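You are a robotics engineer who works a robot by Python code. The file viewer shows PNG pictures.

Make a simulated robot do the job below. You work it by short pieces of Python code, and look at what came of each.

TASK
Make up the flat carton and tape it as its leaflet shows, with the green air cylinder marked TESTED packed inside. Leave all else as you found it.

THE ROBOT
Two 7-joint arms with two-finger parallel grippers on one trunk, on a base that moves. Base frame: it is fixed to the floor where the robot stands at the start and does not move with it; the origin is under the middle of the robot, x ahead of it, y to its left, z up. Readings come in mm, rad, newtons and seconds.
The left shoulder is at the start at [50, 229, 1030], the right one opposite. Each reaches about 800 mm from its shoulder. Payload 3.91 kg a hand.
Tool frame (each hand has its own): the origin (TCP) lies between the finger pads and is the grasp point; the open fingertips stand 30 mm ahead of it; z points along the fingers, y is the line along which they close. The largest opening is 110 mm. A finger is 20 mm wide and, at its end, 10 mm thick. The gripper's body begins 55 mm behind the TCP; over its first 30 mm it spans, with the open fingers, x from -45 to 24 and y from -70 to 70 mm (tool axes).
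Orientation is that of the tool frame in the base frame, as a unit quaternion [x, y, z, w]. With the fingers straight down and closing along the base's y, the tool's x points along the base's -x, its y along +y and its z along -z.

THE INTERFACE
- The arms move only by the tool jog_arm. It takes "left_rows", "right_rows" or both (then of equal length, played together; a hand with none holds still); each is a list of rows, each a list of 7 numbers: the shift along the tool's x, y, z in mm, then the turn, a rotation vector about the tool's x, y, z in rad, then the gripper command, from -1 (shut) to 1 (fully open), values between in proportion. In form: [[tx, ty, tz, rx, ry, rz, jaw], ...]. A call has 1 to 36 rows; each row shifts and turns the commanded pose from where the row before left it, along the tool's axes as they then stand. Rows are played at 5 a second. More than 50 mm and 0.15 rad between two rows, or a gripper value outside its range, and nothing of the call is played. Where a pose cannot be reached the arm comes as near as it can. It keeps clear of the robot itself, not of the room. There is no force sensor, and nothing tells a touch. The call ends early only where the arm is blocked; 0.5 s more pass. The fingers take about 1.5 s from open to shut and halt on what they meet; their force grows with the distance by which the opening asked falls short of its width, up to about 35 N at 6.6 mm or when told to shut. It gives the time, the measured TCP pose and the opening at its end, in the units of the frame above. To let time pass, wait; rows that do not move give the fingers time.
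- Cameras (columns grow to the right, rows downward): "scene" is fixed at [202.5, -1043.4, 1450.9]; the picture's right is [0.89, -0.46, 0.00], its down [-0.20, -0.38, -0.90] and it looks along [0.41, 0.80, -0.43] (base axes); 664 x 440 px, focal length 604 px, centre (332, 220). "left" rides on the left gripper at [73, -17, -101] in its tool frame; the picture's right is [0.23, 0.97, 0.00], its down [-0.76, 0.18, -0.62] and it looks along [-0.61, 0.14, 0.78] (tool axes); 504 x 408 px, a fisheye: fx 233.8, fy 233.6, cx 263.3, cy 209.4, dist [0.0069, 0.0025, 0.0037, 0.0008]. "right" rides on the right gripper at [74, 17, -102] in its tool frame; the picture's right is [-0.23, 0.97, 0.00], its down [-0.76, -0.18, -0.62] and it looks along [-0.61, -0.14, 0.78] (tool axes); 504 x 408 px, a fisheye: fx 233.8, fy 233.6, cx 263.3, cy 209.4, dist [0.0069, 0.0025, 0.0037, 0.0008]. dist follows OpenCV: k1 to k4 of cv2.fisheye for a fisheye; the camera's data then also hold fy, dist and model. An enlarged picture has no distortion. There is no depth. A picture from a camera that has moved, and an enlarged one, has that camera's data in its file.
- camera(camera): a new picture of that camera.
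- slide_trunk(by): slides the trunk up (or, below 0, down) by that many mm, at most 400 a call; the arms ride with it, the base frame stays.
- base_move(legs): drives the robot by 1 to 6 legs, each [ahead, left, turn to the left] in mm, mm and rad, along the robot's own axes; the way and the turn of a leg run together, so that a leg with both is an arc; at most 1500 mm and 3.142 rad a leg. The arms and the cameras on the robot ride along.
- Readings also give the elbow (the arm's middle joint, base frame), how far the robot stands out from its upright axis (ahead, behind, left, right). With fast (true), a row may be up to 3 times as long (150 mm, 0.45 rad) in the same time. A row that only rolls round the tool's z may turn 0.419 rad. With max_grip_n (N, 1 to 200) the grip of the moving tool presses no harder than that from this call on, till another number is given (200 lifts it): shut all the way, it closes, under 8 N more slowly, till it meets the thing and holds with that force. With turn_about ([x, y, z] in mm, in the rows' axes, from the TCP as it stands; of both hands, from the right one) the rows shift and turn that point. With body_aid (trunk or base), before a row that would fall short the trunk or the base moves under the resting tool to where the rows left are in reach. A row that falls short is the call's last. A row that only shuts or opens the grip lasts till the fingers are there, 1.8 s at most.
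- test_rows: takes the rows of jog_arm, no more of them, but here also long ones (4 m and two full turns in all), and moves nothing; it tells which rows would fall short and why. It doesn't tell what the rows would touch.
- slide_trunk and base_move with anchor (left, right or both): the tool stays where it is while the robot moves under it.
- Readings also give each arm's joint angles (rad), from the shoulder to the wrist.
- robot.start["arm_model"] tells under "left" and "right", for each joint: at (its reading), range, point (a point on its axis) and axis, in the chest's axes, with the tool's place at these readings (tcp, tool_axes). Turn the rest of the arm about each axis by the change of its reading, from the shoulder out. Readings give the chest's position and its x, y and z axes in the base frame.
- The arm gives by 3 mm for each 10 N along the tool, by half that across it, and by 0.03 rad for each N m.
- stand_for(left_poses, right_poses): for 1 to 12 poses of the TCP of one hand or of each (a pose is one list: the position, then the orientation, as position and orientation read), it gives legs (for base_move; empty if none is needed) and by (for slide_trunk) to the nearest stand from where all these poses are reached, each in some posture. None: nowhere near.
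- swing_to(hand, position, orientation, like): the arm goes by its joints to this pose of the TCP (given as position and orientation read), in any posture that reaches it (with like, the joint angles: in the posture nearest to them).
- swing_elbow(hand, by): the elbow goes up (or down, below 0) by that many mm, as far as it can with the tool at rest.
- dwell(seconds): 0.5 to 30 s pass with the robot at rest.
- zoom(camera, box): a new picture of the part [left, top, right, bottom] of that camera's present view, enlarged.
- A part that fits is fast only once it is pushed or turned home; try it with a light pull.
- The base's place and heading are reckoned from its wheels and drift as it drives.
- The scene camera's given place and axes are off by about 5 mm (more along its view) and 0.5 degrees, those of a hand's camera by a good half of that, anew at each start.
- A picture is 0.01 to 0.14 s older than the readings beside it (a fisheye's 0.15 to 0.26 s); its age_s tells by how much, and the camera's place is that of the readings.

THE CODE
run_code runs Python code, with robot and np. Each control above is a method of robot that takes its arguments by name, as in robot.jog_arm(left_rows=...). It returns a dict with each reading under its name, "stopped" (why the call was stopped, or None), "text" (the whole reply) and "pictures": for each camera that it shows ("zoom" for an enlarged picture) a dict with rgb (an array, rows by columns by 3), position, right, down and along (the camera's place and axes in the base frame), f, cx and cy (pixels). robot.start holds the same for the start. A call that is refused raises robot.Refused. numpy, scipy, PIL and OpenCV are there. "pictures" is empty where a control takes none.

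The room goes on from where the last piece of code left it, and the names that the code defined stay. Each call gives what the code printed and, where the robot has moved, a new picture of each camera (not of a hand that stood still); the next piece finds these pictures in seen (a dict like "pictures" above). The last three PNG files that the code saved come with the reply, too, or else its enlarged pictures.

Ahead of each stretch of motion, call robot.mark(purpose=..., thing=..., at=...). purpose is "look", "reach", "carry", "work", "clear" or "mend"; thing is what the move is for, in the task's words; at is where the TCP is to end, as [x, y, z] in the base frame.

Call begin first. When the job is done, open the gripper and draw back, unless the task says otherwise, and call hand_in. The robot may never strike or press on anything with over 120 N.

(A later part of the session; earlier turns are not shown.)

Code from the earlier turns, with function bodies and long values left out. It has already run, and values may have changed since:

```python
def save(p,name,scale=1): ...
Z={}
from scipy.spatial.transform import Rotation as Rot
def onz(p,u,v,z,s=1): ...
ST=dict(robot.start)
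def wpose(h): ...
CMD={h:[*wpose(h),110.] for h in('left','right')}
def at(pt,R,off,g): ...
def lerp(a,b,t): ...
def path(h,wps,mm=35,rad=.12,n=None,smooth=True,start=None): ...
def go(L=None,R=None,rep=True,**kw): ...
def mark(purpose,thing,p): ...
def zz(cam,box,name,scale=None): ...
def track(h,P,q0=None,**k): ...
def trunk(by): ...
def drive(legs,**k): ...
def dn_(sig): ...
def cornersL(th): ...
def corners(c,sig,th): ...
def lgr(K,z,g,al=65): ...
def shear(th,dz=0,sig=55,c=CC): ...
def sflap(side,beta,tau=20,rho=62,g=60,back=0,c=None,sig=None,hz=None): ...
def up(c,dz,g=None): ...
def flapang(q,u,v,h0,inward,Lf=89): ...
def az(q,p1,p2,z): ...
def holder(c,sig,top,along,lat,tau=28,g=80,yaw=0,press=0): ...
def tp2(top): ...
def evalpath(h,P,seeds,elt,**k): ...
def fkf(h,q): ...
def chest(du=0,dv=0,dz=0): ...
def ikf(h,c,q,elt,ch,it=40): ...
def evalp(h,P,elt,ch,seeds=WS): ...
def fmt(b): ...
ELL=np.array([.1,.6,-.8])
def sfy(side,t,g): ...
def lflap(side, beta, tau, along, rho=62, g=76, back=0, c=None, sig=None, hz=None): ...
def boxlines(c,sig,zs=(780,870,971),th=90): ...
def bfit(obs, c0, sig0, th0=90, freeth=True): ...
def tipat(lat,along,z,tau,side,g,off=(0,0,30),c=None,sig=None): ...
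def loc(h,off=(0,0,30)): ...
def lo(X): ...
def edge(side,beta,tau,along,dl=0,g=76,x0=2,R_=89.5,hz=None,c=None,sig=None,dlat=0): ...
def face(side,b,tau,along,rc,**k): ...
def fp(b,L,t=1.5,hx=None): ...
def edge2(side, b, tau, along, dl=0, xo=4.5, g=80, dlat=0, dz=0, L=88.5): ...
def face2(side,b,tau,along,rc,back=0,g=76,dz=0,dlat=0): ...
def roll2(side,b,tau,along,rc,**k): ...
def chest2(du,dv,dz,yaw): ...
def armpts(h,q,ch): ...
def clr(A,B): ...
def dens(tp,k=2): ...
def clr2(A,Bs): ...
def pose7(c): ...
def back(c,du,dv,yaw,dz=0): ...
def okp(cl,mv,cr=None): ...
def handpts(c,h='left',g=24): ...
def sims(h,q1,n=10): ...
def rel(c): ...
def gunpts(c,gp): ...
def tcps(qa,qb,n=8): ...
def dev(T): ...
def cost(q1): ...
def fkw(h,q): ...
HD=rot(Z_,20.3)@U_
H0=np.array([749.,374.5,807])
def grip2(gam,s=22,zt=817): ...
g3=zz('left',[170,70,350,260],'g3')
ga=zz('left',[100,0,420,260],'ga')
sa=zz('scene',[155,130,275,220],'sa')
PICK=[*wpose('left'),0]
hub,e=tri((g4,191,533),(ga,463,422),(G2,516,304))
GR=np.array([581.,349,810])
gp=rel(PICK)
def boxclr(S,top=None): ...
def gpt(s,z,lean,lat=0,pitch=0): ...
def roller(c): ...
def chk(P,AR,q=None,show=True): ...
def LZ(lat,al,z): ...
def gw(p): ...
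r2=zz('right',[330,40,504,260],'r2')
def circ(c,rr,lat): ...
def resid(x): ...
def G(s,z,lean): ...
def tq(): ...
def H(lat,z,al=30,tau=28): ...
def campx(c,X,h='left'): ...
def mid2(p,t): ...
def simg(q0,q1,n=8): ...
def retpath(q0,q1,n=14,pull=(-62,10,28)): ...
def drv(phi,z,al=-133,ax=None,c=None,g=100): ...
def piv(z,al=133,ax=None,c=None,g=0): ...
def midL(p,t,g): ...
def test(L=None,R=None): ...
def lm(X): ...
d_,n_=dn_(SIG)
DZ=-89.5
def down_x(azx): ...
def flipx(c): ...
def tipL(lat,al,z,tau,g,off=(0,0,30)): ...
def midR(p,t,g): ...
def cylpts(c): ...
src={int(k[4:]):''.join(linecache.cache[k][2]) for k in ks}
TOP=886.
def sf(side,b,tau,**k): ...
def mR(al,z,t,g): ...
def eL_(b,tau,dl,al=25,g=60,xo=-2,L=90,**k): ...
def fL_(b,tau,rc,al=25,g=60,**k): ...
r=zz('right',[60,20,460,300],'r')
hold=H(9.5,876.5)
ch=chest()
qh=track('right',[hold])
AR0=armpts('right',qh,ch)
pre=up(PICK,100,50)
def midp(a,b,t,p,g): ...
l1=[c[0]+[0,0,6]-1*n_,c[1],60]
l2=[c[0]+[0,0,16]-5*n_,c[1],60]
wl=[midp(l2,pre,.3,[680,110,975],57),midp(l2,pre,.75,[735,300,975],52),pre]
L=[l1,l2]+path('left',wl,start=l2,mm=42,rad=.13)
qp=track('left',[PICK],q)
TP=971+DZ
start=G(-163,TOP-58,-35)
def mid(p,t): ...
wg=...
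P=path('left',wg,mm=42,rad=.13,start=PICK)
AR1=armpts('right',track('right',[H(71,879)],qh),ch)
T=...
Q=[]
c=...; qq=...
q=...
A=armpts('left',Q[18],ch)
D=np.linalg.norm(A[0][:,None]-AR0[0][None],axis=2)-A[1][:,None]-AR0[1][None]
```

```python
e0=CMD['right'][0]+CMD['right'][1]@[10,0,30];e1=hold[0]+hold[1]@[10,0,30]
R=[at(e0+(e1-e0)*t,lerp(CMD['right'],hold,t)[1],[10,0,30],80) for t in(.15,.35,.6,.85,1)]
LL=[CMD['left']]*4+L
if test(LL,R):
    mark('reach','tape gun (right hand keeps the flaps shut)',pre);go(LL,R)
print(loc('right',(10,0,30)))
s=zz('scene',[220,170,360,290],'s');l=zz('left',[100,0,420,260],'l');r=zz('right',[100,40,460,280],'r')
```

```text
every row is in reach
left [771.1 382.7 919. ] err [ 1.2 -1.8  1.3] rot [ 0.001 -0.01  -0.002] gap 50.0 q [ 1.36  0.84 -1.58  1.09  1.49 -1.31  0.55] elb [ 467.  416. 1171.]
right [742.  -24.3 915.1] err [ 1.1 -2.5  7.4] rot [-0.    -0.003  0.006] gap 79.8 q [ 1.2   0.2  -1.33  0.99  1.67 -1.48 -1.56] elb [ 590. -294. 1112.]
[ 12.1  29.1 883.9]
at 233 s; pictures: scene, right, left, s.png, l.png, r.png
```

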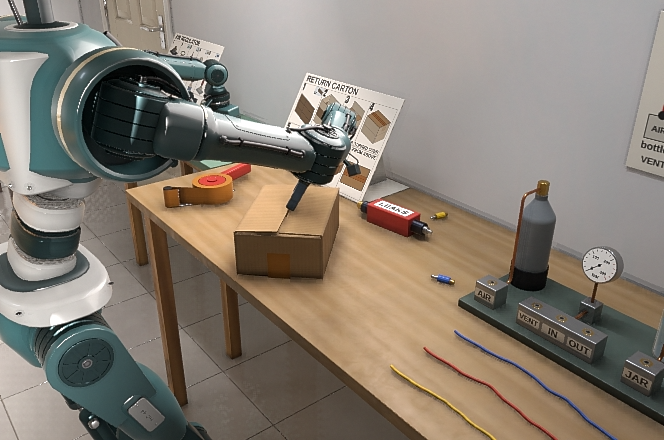

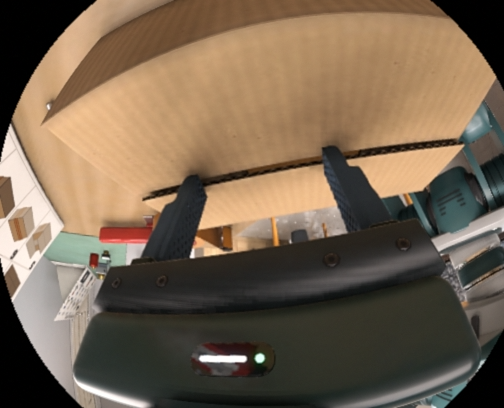

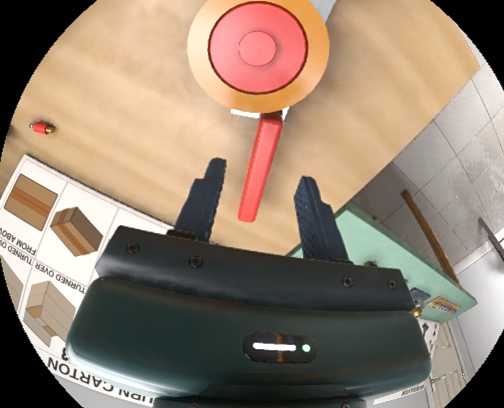

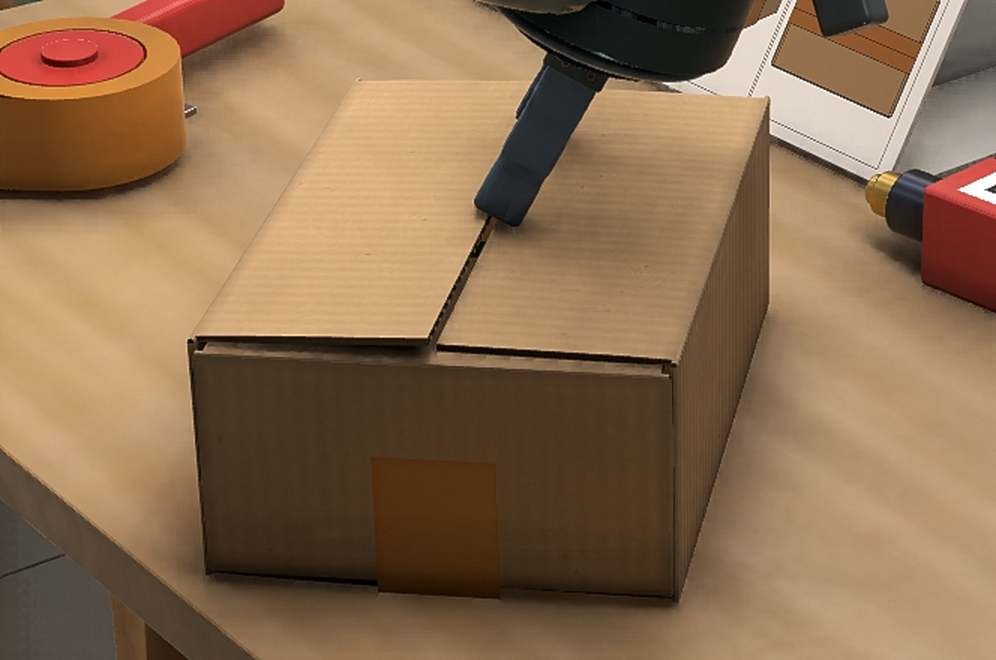

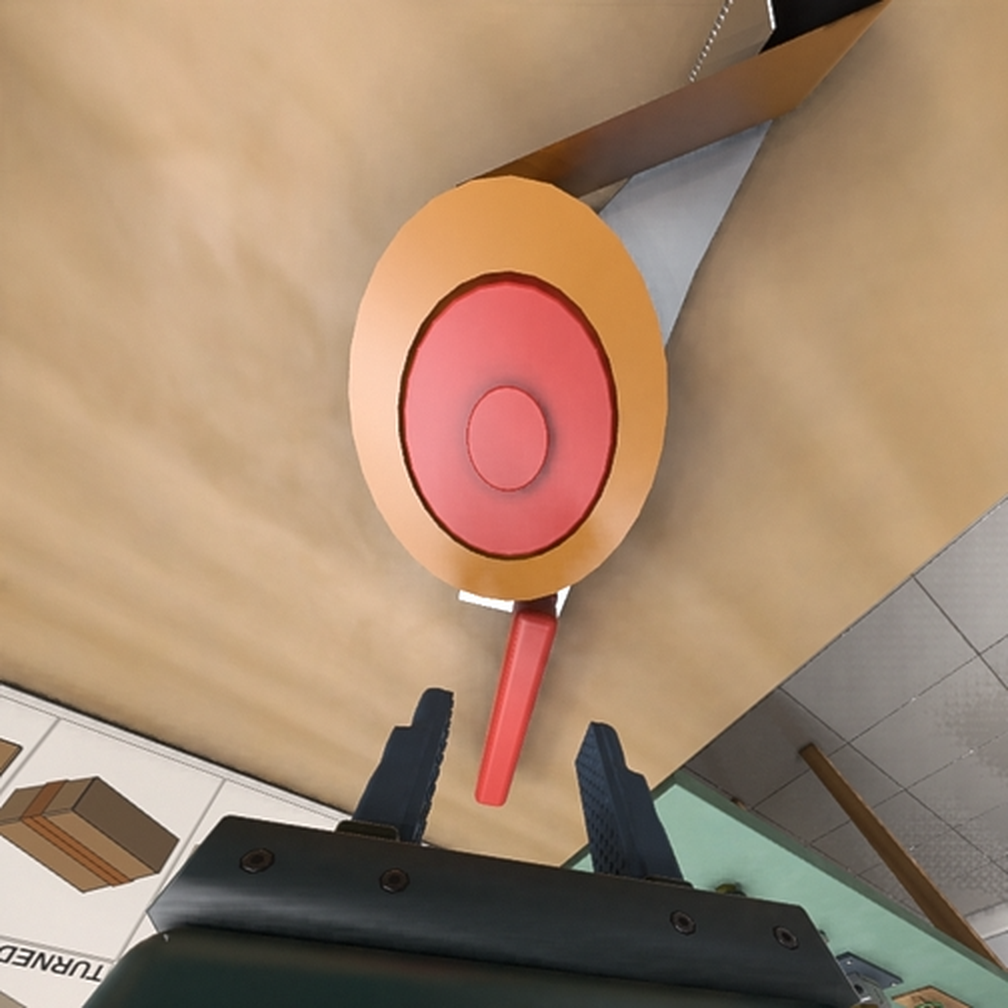

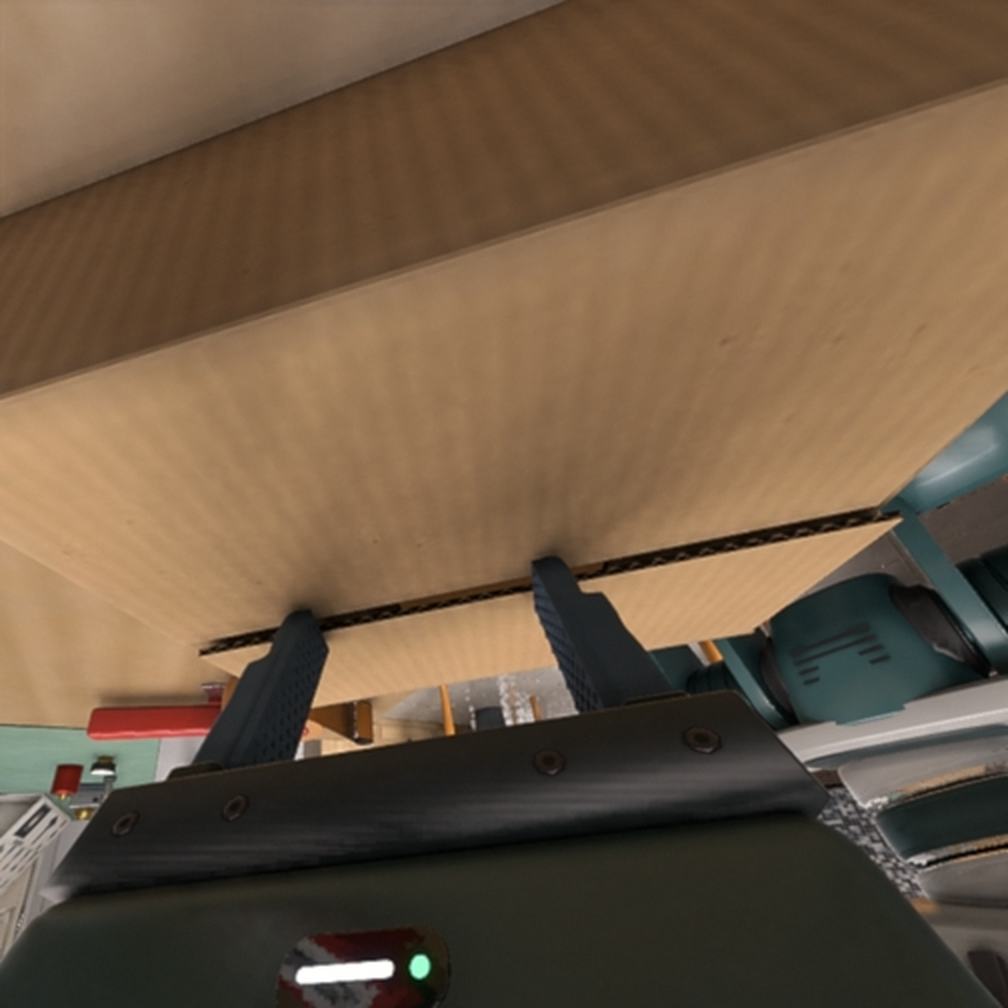

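```python
print('first hub',hub,'now',onz(l,508,438,hub[2]).round(1))
for z in(820,823): print(z,az(l,(533,617),(490,802),z),'first',az(g3,(535,378),(432,950),z) if 0 else '')
g3o=Z.get('g3')
s=zz('scene',[155,130,275,220],'s')
d_im=np.abs(s['rgb'].astype(int)-sa['rgb'].astype(int)).astype(np.uint8) if s['rgb'].shape==sa['rgb'].shape else None
save(np.hstack([sa['rgb'],s['rgb']]),'cmp.png')
print(H0,HD,PICK[0],GR)
g4n=zz('left',[230,-0,400,110],'g4n')
```

```text
first hub [700.5 329.5 838.4] now [704.4 331.9 838.4]
820 (np.float64(21.2), array([755., 377., 820.]), array([872., 422., 820.]), np.float64(126.0)) first 
823 (np.float64(21.2), array([754., 376., 823.]), array([869., 421., 823.]), np.float64(124.1)) first 
[749.  374.5 807. ] [0.938 0.347 0.   ] [769.908 384.589 817.7  ] [581. 349. 810.]
at 233 s; pictures: s.png, cmp.png, g4n.png
```

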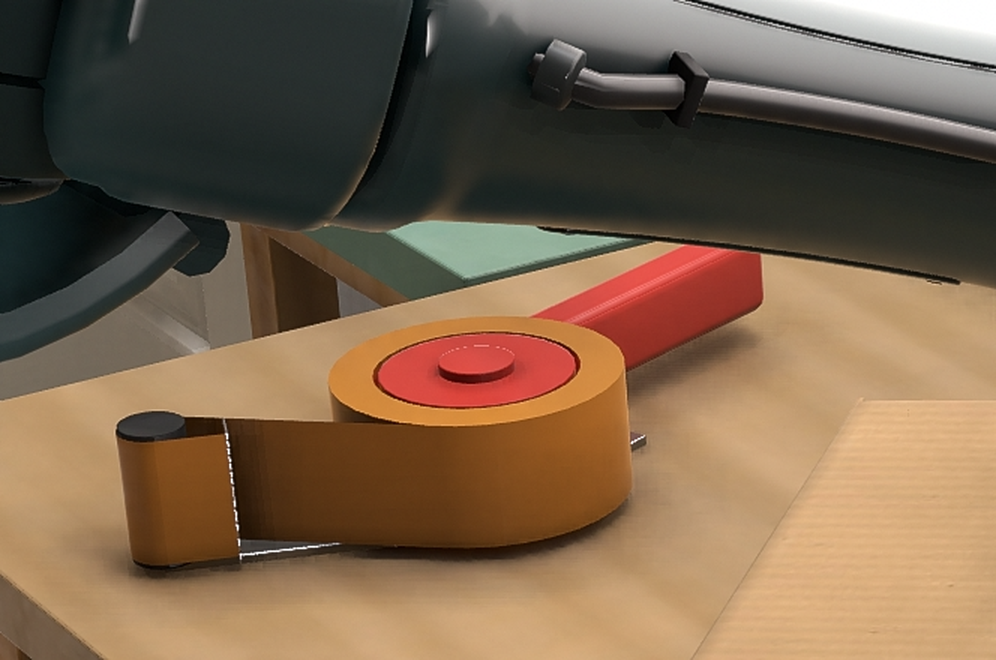

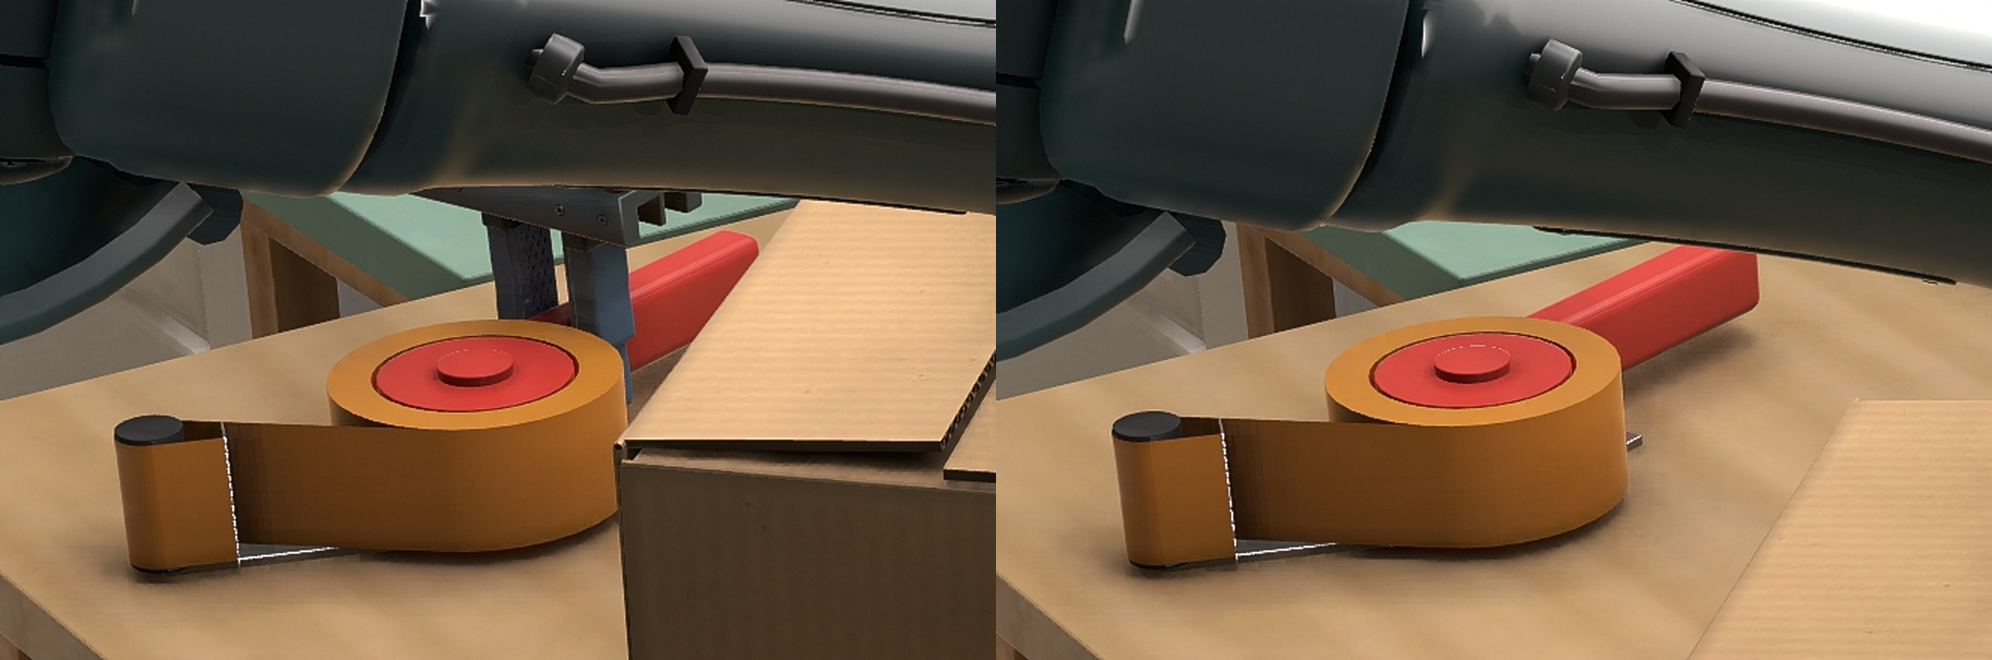

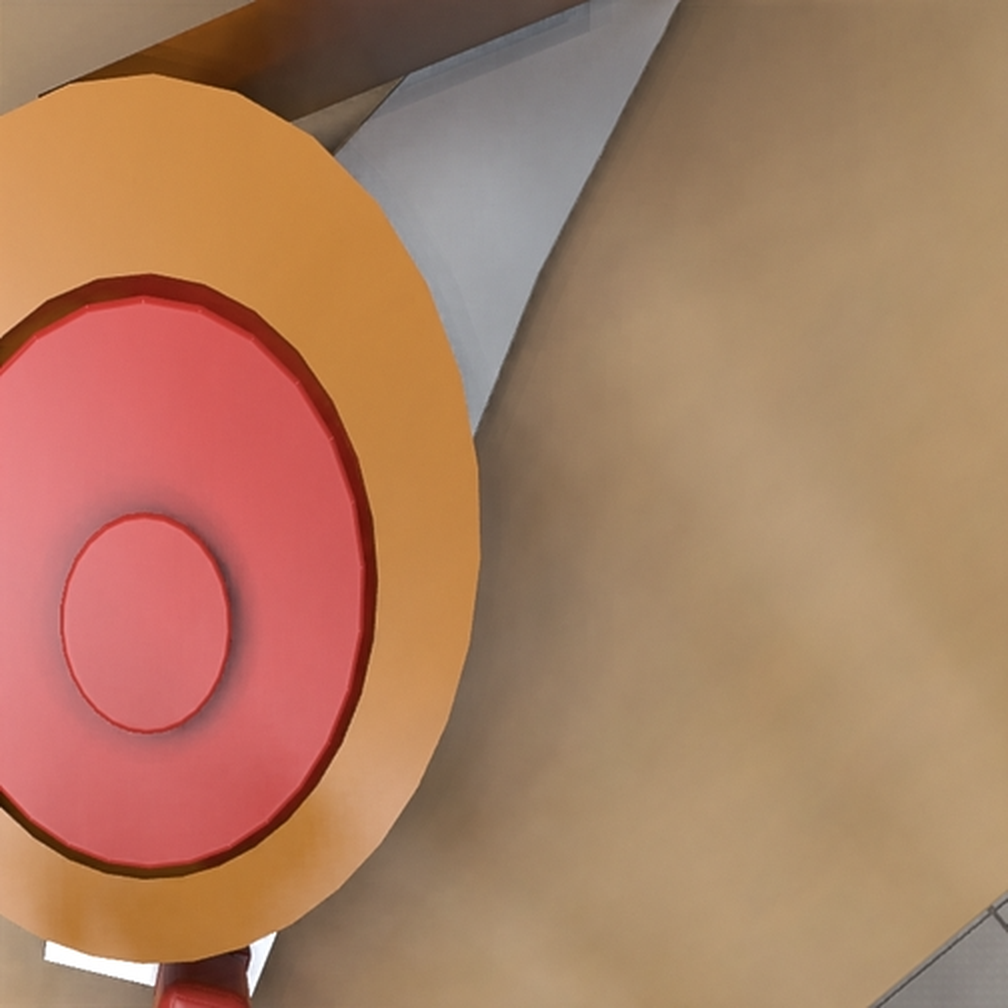

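```python
pk2=[PICK[0]+np.array([2.3,2.6,0])-np.array([.8,-1.2,.8]),PICK[1],48]
P_=path('left',[up(pk2,50),up(pk2,20)],mm=26);P_+=path('left',[pk2],start=P_[-1],mm=10)
if test(L=P_):
    mark('reach','tape gun',pk2)
    if go(L=P_): go(L=[[pk2[0],pk2[1],0]])
gc=zz('left',[100,0,420,260],'gc');PICK2=[*wpose('left'),0]
print(PICK2[0]-PICK[0],Rot.from_matrix(PICK2[1]@PICK[1].T).as_rotvec())
save(np.hstack([ga['rgb'],gc['rgb']]),'cmp.png')
```

```text
every row is in reach
left [770.6 385.3 819.2] err [-0.8 -3.1  2.3] rot [ 0.006 -0.003 -0.002] gap 48.3 q [ 1.19  0.7  -1.61  0.84  1.51 -1.12  0.45] elb [ 483.  386. 1124.]
right [742.  -24.3 915.1] err [ 1.1 -2.5  7.4] rot [-0.    -0.003  0.006] gap 79.8 q [ 1.2   0.2  -1.33  0.99  1.67 -1.48 -1.56] elb [ 590. -296. 1110.]
left [770.5 385.6 819.4] err [-0.9 -2.8  2.5] rot [ 0.005 -0.008  0.   ] gap 22.1 q [ 1.19  0.7  -1.61  0.85  1.51 -1.12  0.45] elb [ 484.  383. 1126.]
right [742.  -24.3 915.1] err [ 1.1 -2.5  7.4] rot [-0.    -0.003  0.006] gap 79.8 q [ 1.2   0.2  -1.33  0.99  1.67 -1.48 -1.56] elb [ 590. -296. 1110.]
[0.591 1.01  1.7  ] [ 0.005 -0.008  0.   ]
at 235 s; pictures: scene, left, gc.png
```

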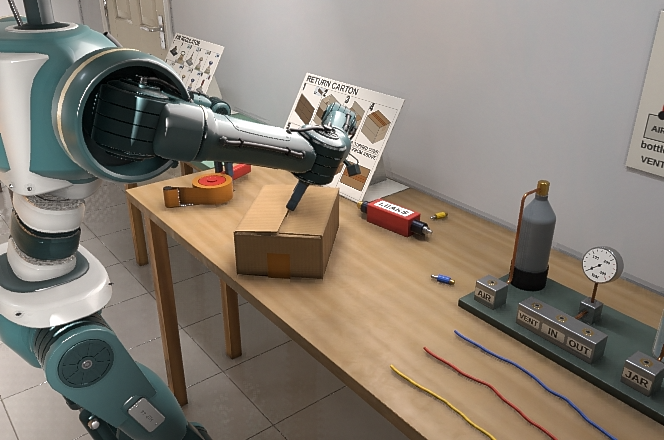

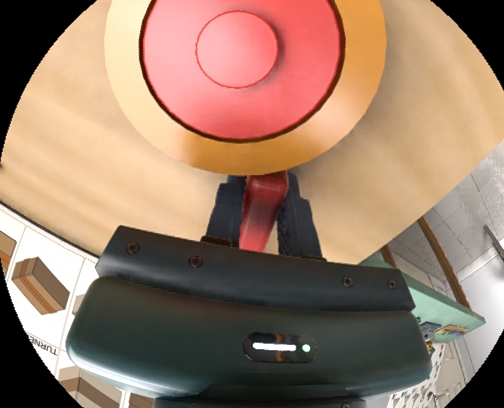

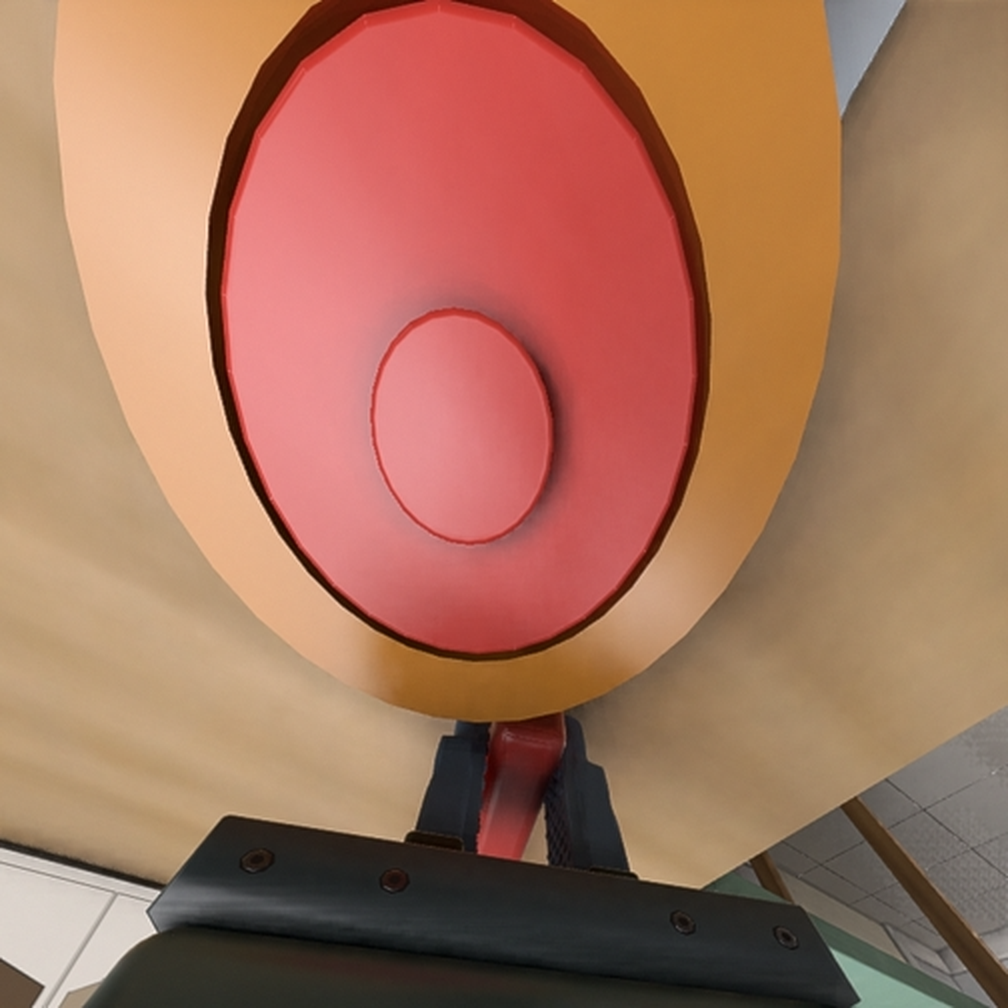

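```python
hs=onz(gc,462,426,hub[2])-onz(ga,463,422,hub[2]);print('hub shift',hs.round(1))
GR_old=GR.copy();gp_old=gp
GR=GR_old+hs;gp=rel(PICK2);print((gp[0]-gp_old[0]).round(1),Rot.from_matrix(gp[1]@gp_old[1].T).as_rotvec().round(3))
r3=zz('right',[330,40,504,260],'r3')
save(np.hstack([r2['rgb'],r3['rgb']]),'cmpr.png')
d0,n0=dn_(44.3);C0=np.array([711.5,-31,0])
def lo0(X): t=np.array(X)-C0;return np.round([t@n0,t@d0,t[2]],1)
print('old CD corner',lo0(onz(r2,638,685,974.3)))
r4=zz('right',[20,80,220,260],'r4')
s=zz('scene',[225,205,335,285],'s')
```

```text
hub shift [1.6 2.3 0. ]
[-0.8 -1.4  1.7] [ 0.006 -0.007  0.   ]
old CD corner [   0.1 -126.6  974.3]
at 235 s; pictures: r3.png, r4.png, s.png
```

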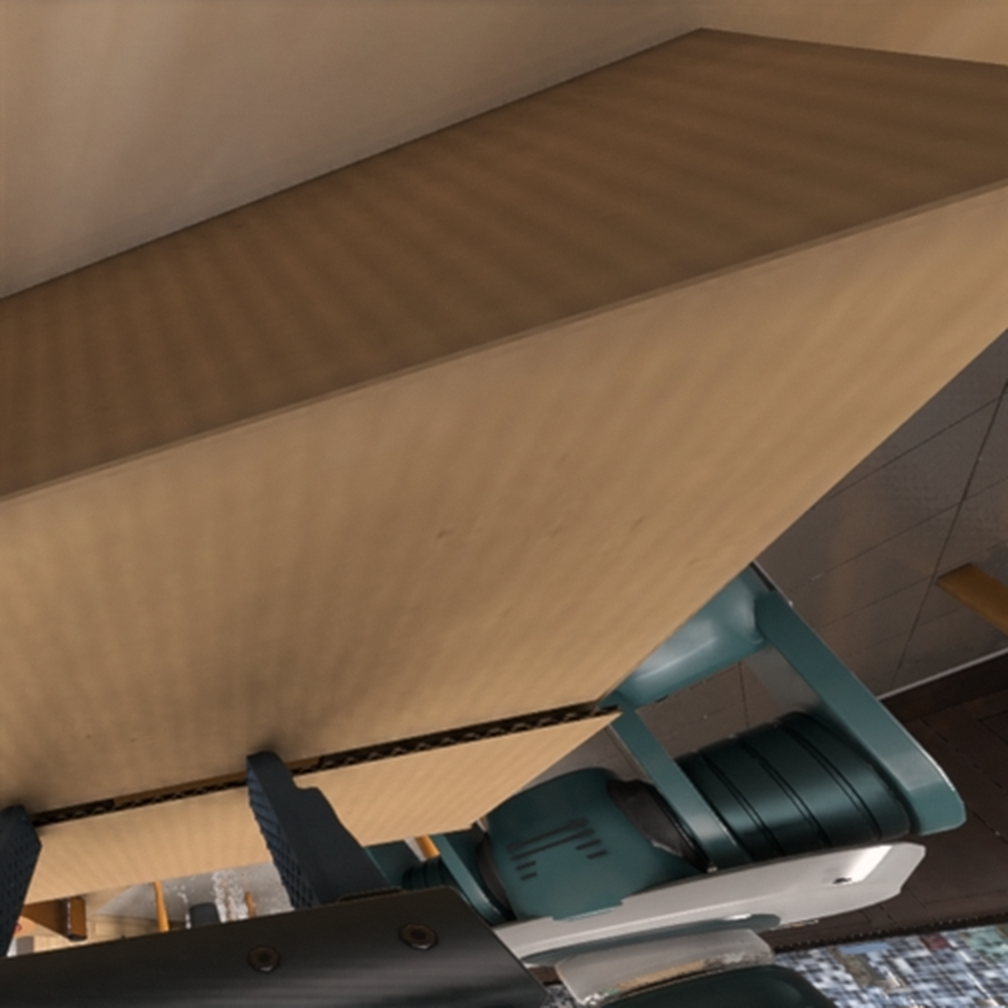

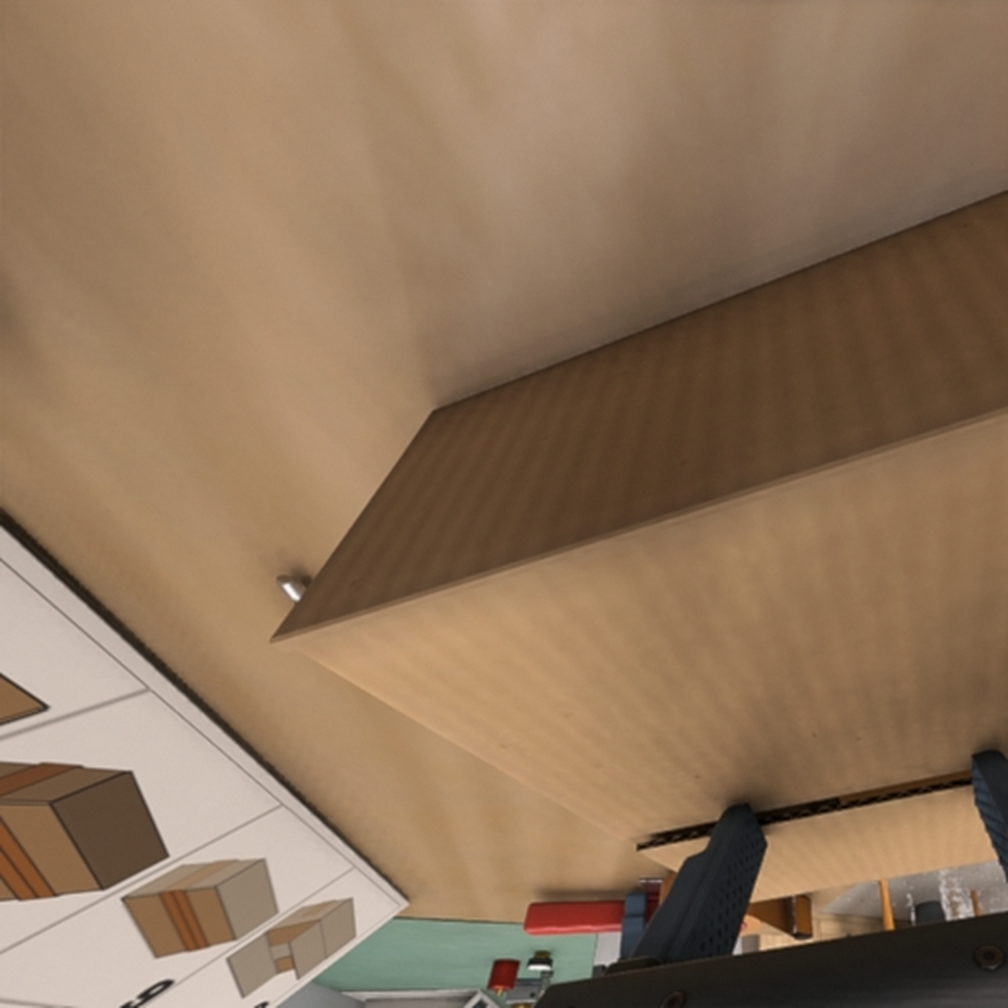

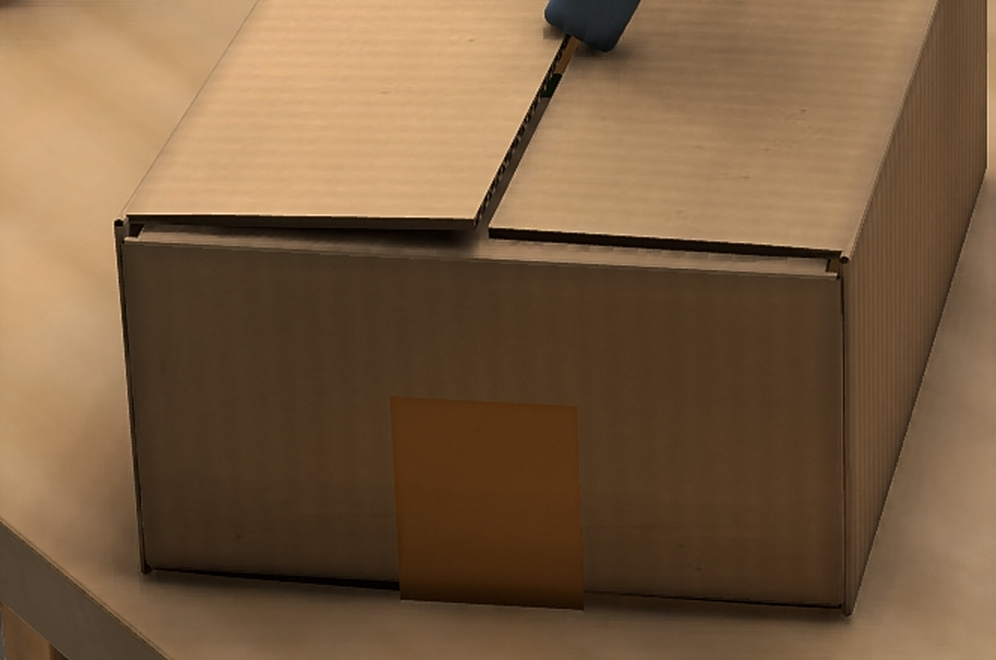

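```python
print('CD corners',lo(onz(r3,598,700,884.3)),lo(onz(r4,652,834,884.3)),'AB',lo(onz(r3,622,712,889.5)),lo(onz(r4,637,849,889.5)))
print('C bottom',lo(onz(r3,700,29,780)),'D bottom',lo(onz(r4,433,410,780)),'D top',lo(onz(r4,272,641,883)))
def armpts2(h,q,ch,g=24):
    S,Rr=armpts(h,q,ch);P_,Rt,_,_=fkf(h,q);H_=handpts([ch[0]+ch[1]@P_,ch[1]@Rt],h,g)
    return np.r_[S[:16],H_[0]],np.r_[Rr[:16],H_[1]]
AR=armpts('right',np.array(ST['right_joint angles']),chest())
qn=np.array(ST['left_joint angles'])
LT=2.5
def mid(p,t): return [np.array(p,float),lerp(PICK2,G(-160,828,-35),t)[1],0]
wg=[up(PICK2,45),mid([745,310,965],.25),mid(LZ(-108,70,1085),.6),mid(LZ(-38,-60,1112),.85),gpt(-146,TOP+35,-33,lat=0),G(-165,TP+7,-34),G(-162,TP-35,-35),G(-157,TP-55,-35)]
P=path('left',wg,mm=42,rad=.13,start=PICK2)
for elt in (ELL,np.array([.1,.9,-.3])):
    q=qn;out=[]
    for c in P:
        q,e,el=ikf('left',c,q,elt,ch);out.append((round(clr(AR,armpts2('left',q,ch))),round(clr(AR,gunpts(c,gp))),round(boxclr(gunpts(c,gp)))))
    print(out[10:],q.round(2))
test(L=[up(PICK2,10)]+P)
```

```text
CD corners [   4.1 -120.2  884.3] [  4.5 116.3 884.3] AB [   2.6 -125.4  889.5] [  4.  122.6 889.5]
C bottom [  95.1 -126.1  780. ] D bottom [ 96.7 135.3 780. ] D top [ 95.3 134.6 883. ]
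[(116, 98, 82), (103, 86, 63), (96, 78, 35), (85, 68, 21), (70, 51, 23), (57, 44, 23), (47, 51, 22), (42, 45, 22), (38, 42, 20), (49, 41, 17), (73, 40, 10)] [ 0.26  0.24 -1.29  2.06 -0.84 -0.56  0.98]
[(116, 98, 82), (103, 86, 63), (96, 78, 35), (85, 68, 21), (70, 51, 23), (57, 44, 23), (47, 51, 22), (42, 45, 22), (38, 42, 20), (49, 41, 17), (73, 40, 10)] [ 0.5   0.29 -1.5   2.06 -0.9  -0.74  1.24]
every row is in reach
at 235 s; pictures: scene
```

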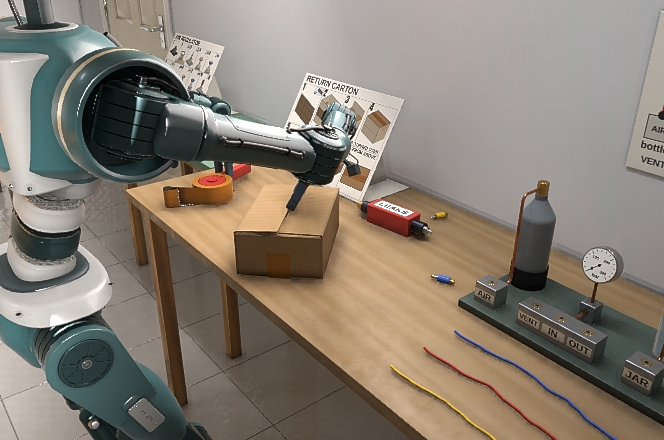

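```python
LT=4.5
wg=[up(PICK2,45),mid([745,310,965],.25),mid(LZ(-108,70,1085),.6),mid(LZ(-38,-60,1114),.85),gpt(-147,TOP+37,-33,lat=1),G(-167,TP+7,-34),G(-165,TP-35,-35),G(-160,TP-56,-35)]
P=path('left',wg,mm=40,rad=.13,start=PICK2)
P=[up(PICK2,10)]+P
if test(L=P):
    mark('carry','tape gun',P[-1]);go(L=P);tq()
s=zz('scene',[225,185,335,285],'s');l=zz('left',[100,0,420,260],'l');r3=zz('right',[330,40,504,260],'r3')
```

```text
every row is in reach
left [ 551.  -177.  1008.1] err [-3.1 -2.2 -1.6] rot [ 0.001 -0.002  0.   ] gap 22.1 q [ 0.81  0.24 -1.79  2.05 -0.9  -1.    1.48] elb [ 476.  254. 1004.]
right [742.  -24.3 915.1] err [ 1.1 -2.5  7.4] rot [-0.    -0.003  0.006] gap 79.8 q [ 1.2   0.2  -1.33  0.99  1.67 -1.48 -1.56] elb [ 590. -296. 1110.]
roller [   4.  -163.3  824. ] cmd [   4.5 -160.   825.5] twist n 0.002 d -0.000 z 0.000
at 240 s; pictures: scene, left, s.png, l.png, r3.png
```

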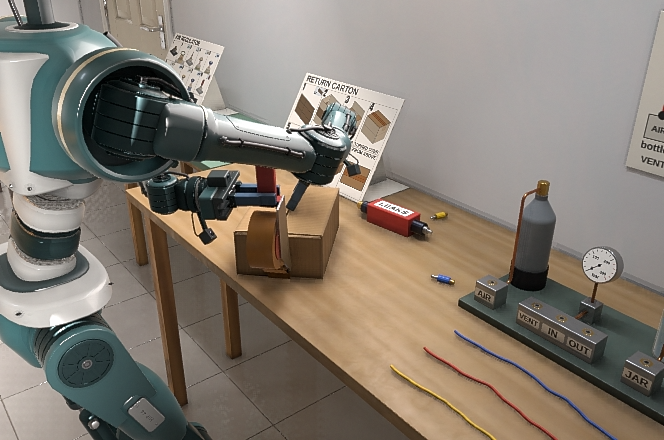

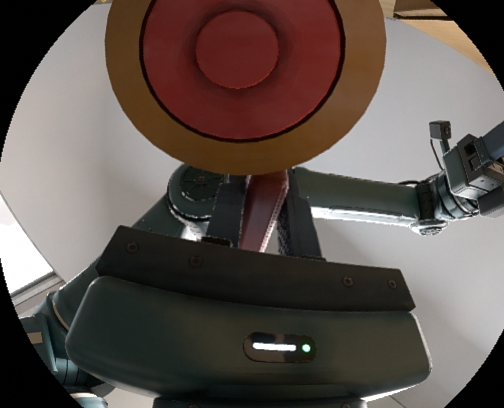

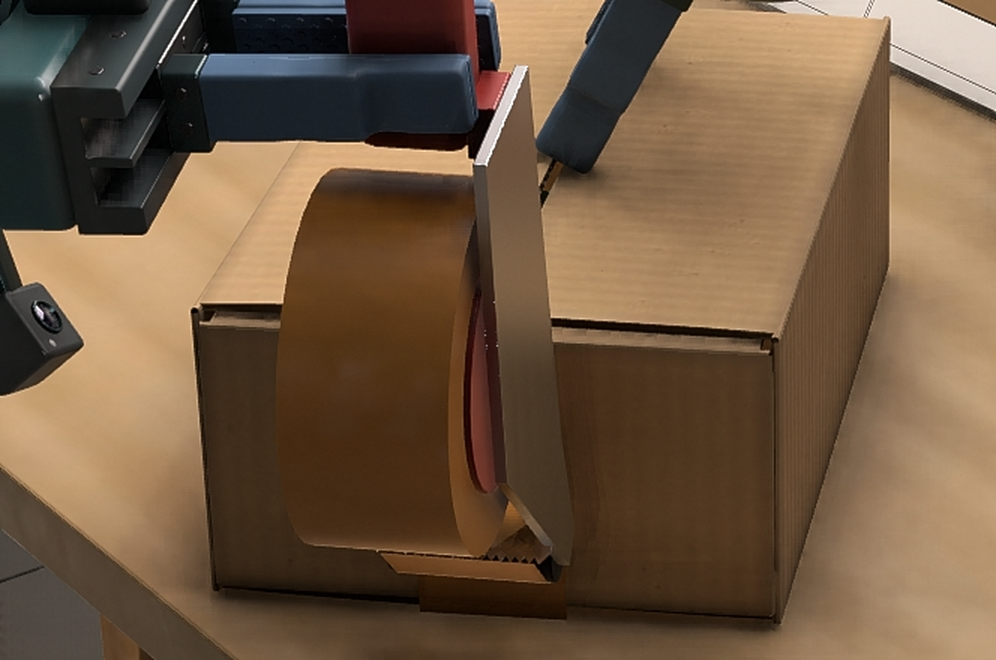

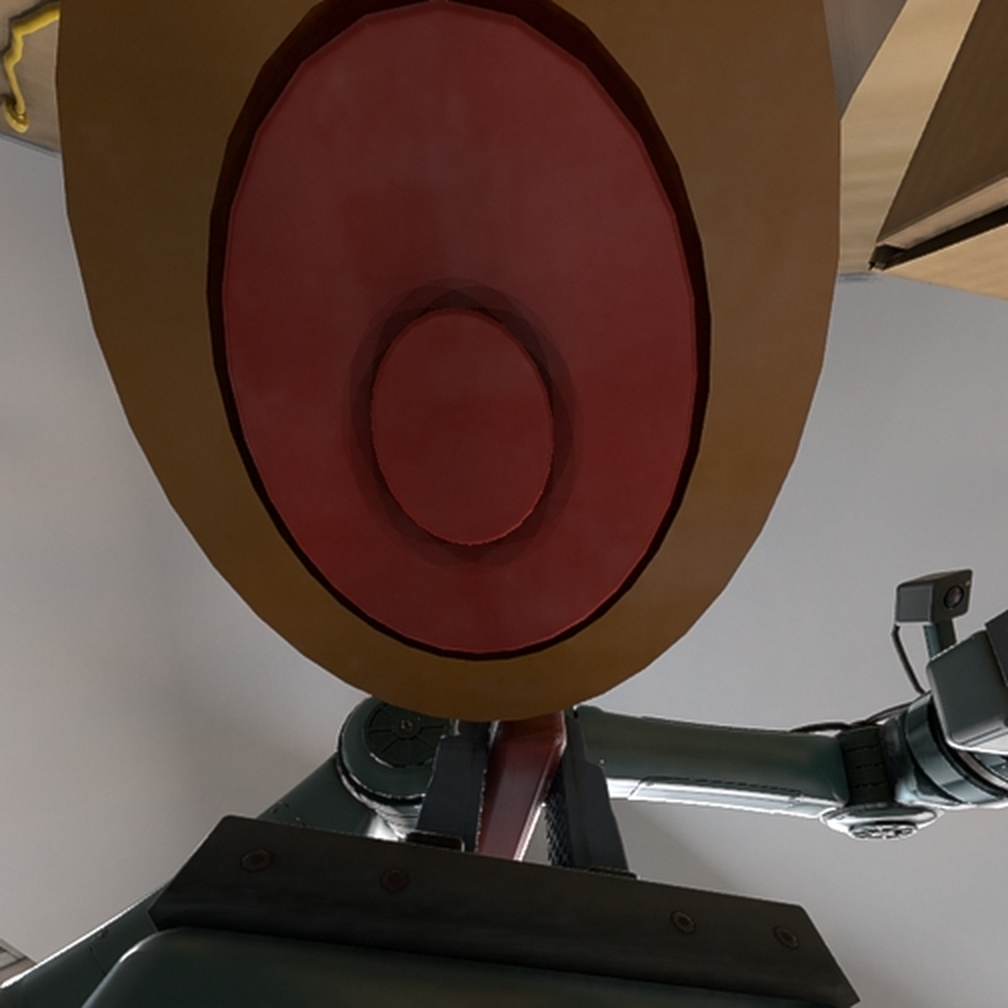

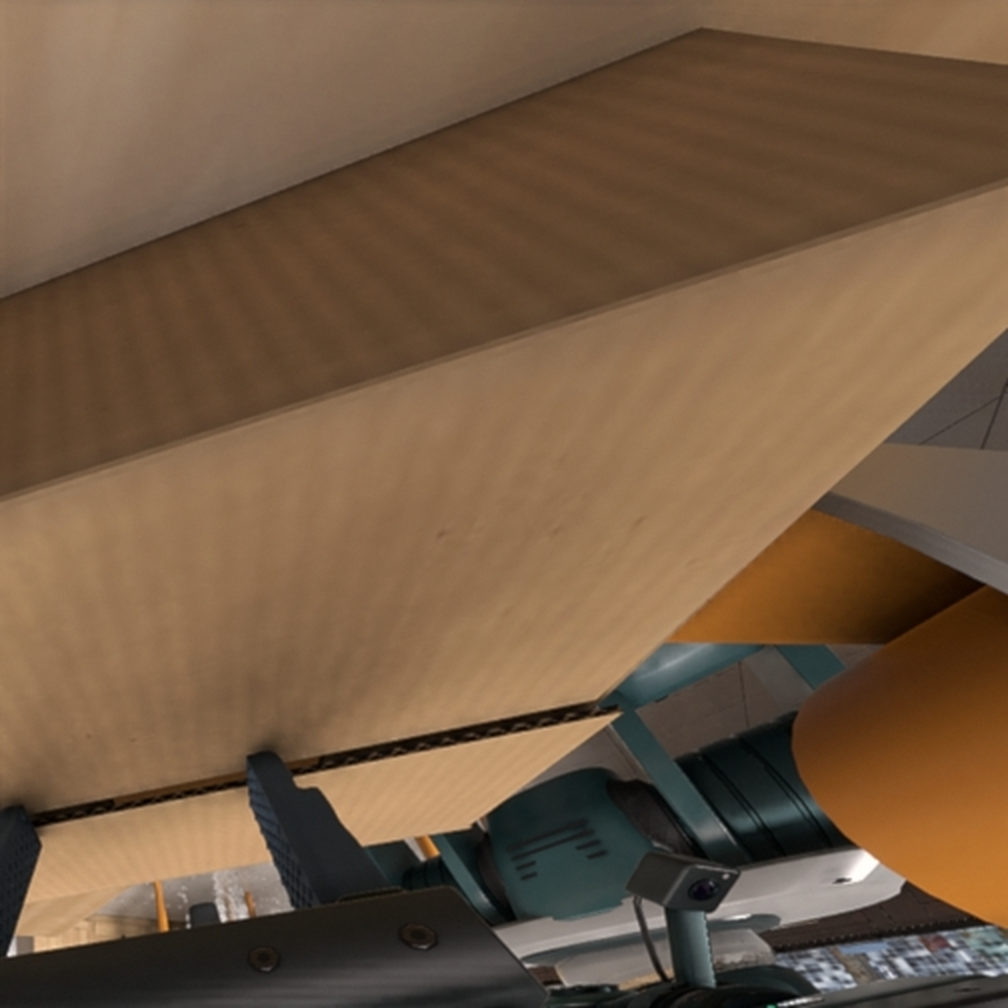

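```python
Z0=TP-56
P=[G(-154,Z0,-35),G(-150,Z0,-35),G(-146,Z0,-35),G(-143,Z0,-35),G(-141.5,Z0,-35)]
mark('work',"tape (stick its end on the carton's end wall)",P[-1])
go(L=P);tq()
s=zz('scene',[245,225,315,285],'s')
```

```text
left [ 565.5 -164.8 1009.4] err [-1.9 -2.9 -0.3] rot [-0.003  0.004 -0.001] gap 22.1 q [ 0.84  0.29 -1.78  2.06 -0.89 -0.97  1.53] elb [ 484.  272. 1012.]
right [742.  -24.3 915. ] err [ 1.1 -2.5  7.3] rot [-0.    -0.003  0.006] gap 79.8 q [ 1.2   0.2  -1.33  0.99  1.67 -1.48 -1.56] elb [ 590. -296. 1110.]
roller [   5.2 -145.9  824.9] cmd [   4.5 -141.5  825.5] twist n -0.005 d 0.000 z -0.001
at 241 s; pictures: scene, left, s.png
```

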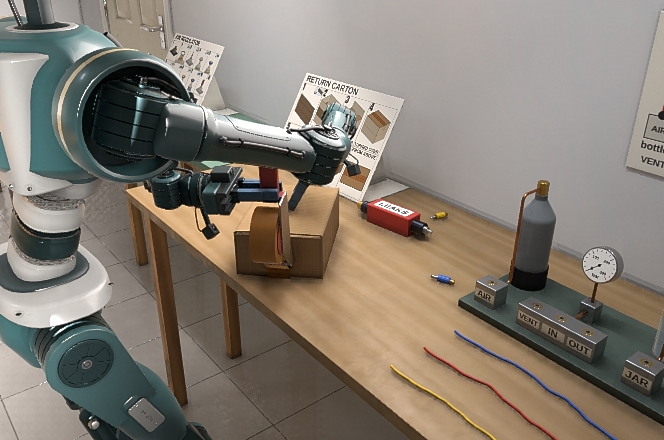

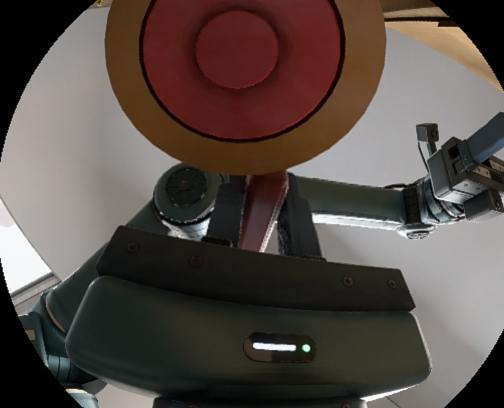

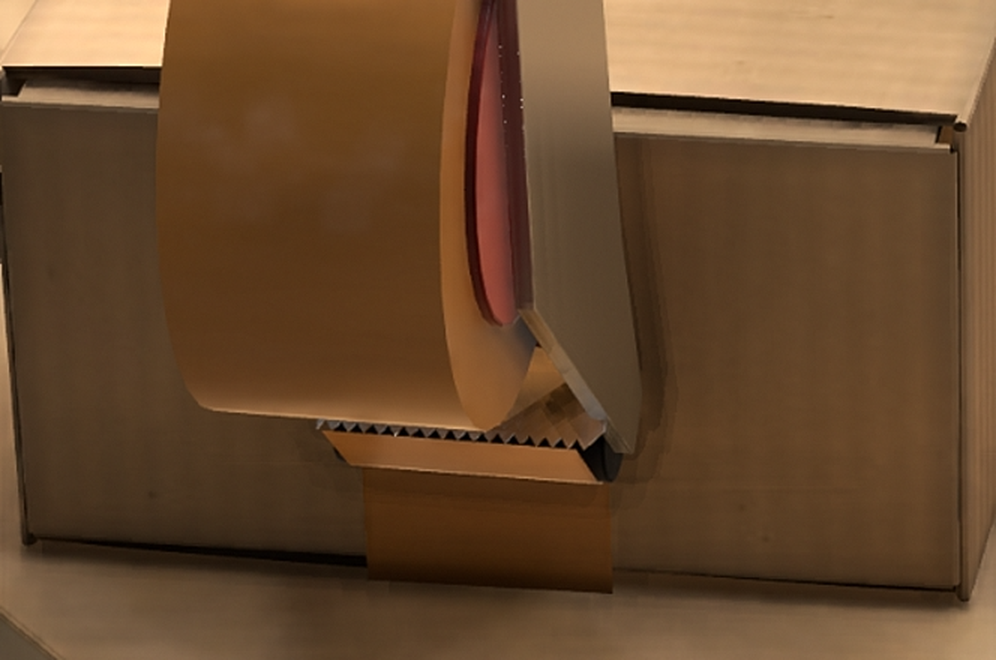

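```python
go(L=[G(-139,Z0,-35),G(-136.5,Z0,-35)]);tq()
s=zz('scene',[245,225,315,285],'s')
```

```text
left [ 567.8 -162.3 1010.2] err [-3.3 -3.8  0.5] rot [-0.014  0.016 -0.003] gap 22.1 q [ 0.84  0.3  -1.78  2.06 -0.88 -0.96  1.55] elb [ 482.  275. 1014.]
right [742.  -24.3 915. ] err [ 1.1 -2.5  7.3] rot [-0.    -0.003  0.006] gap 79.8 q [ 1.2   0.2  -1.33  0.99  1.67 -1.48 -1.56] elb [ 590. -296. 1110.]
roller [   5.  -145.5  824.9] cmd [   4.5 -136.5  825.5] twist n -0.022 d 0.001 z -0.003
at 242 s; pictures: scene, left, s.png
```

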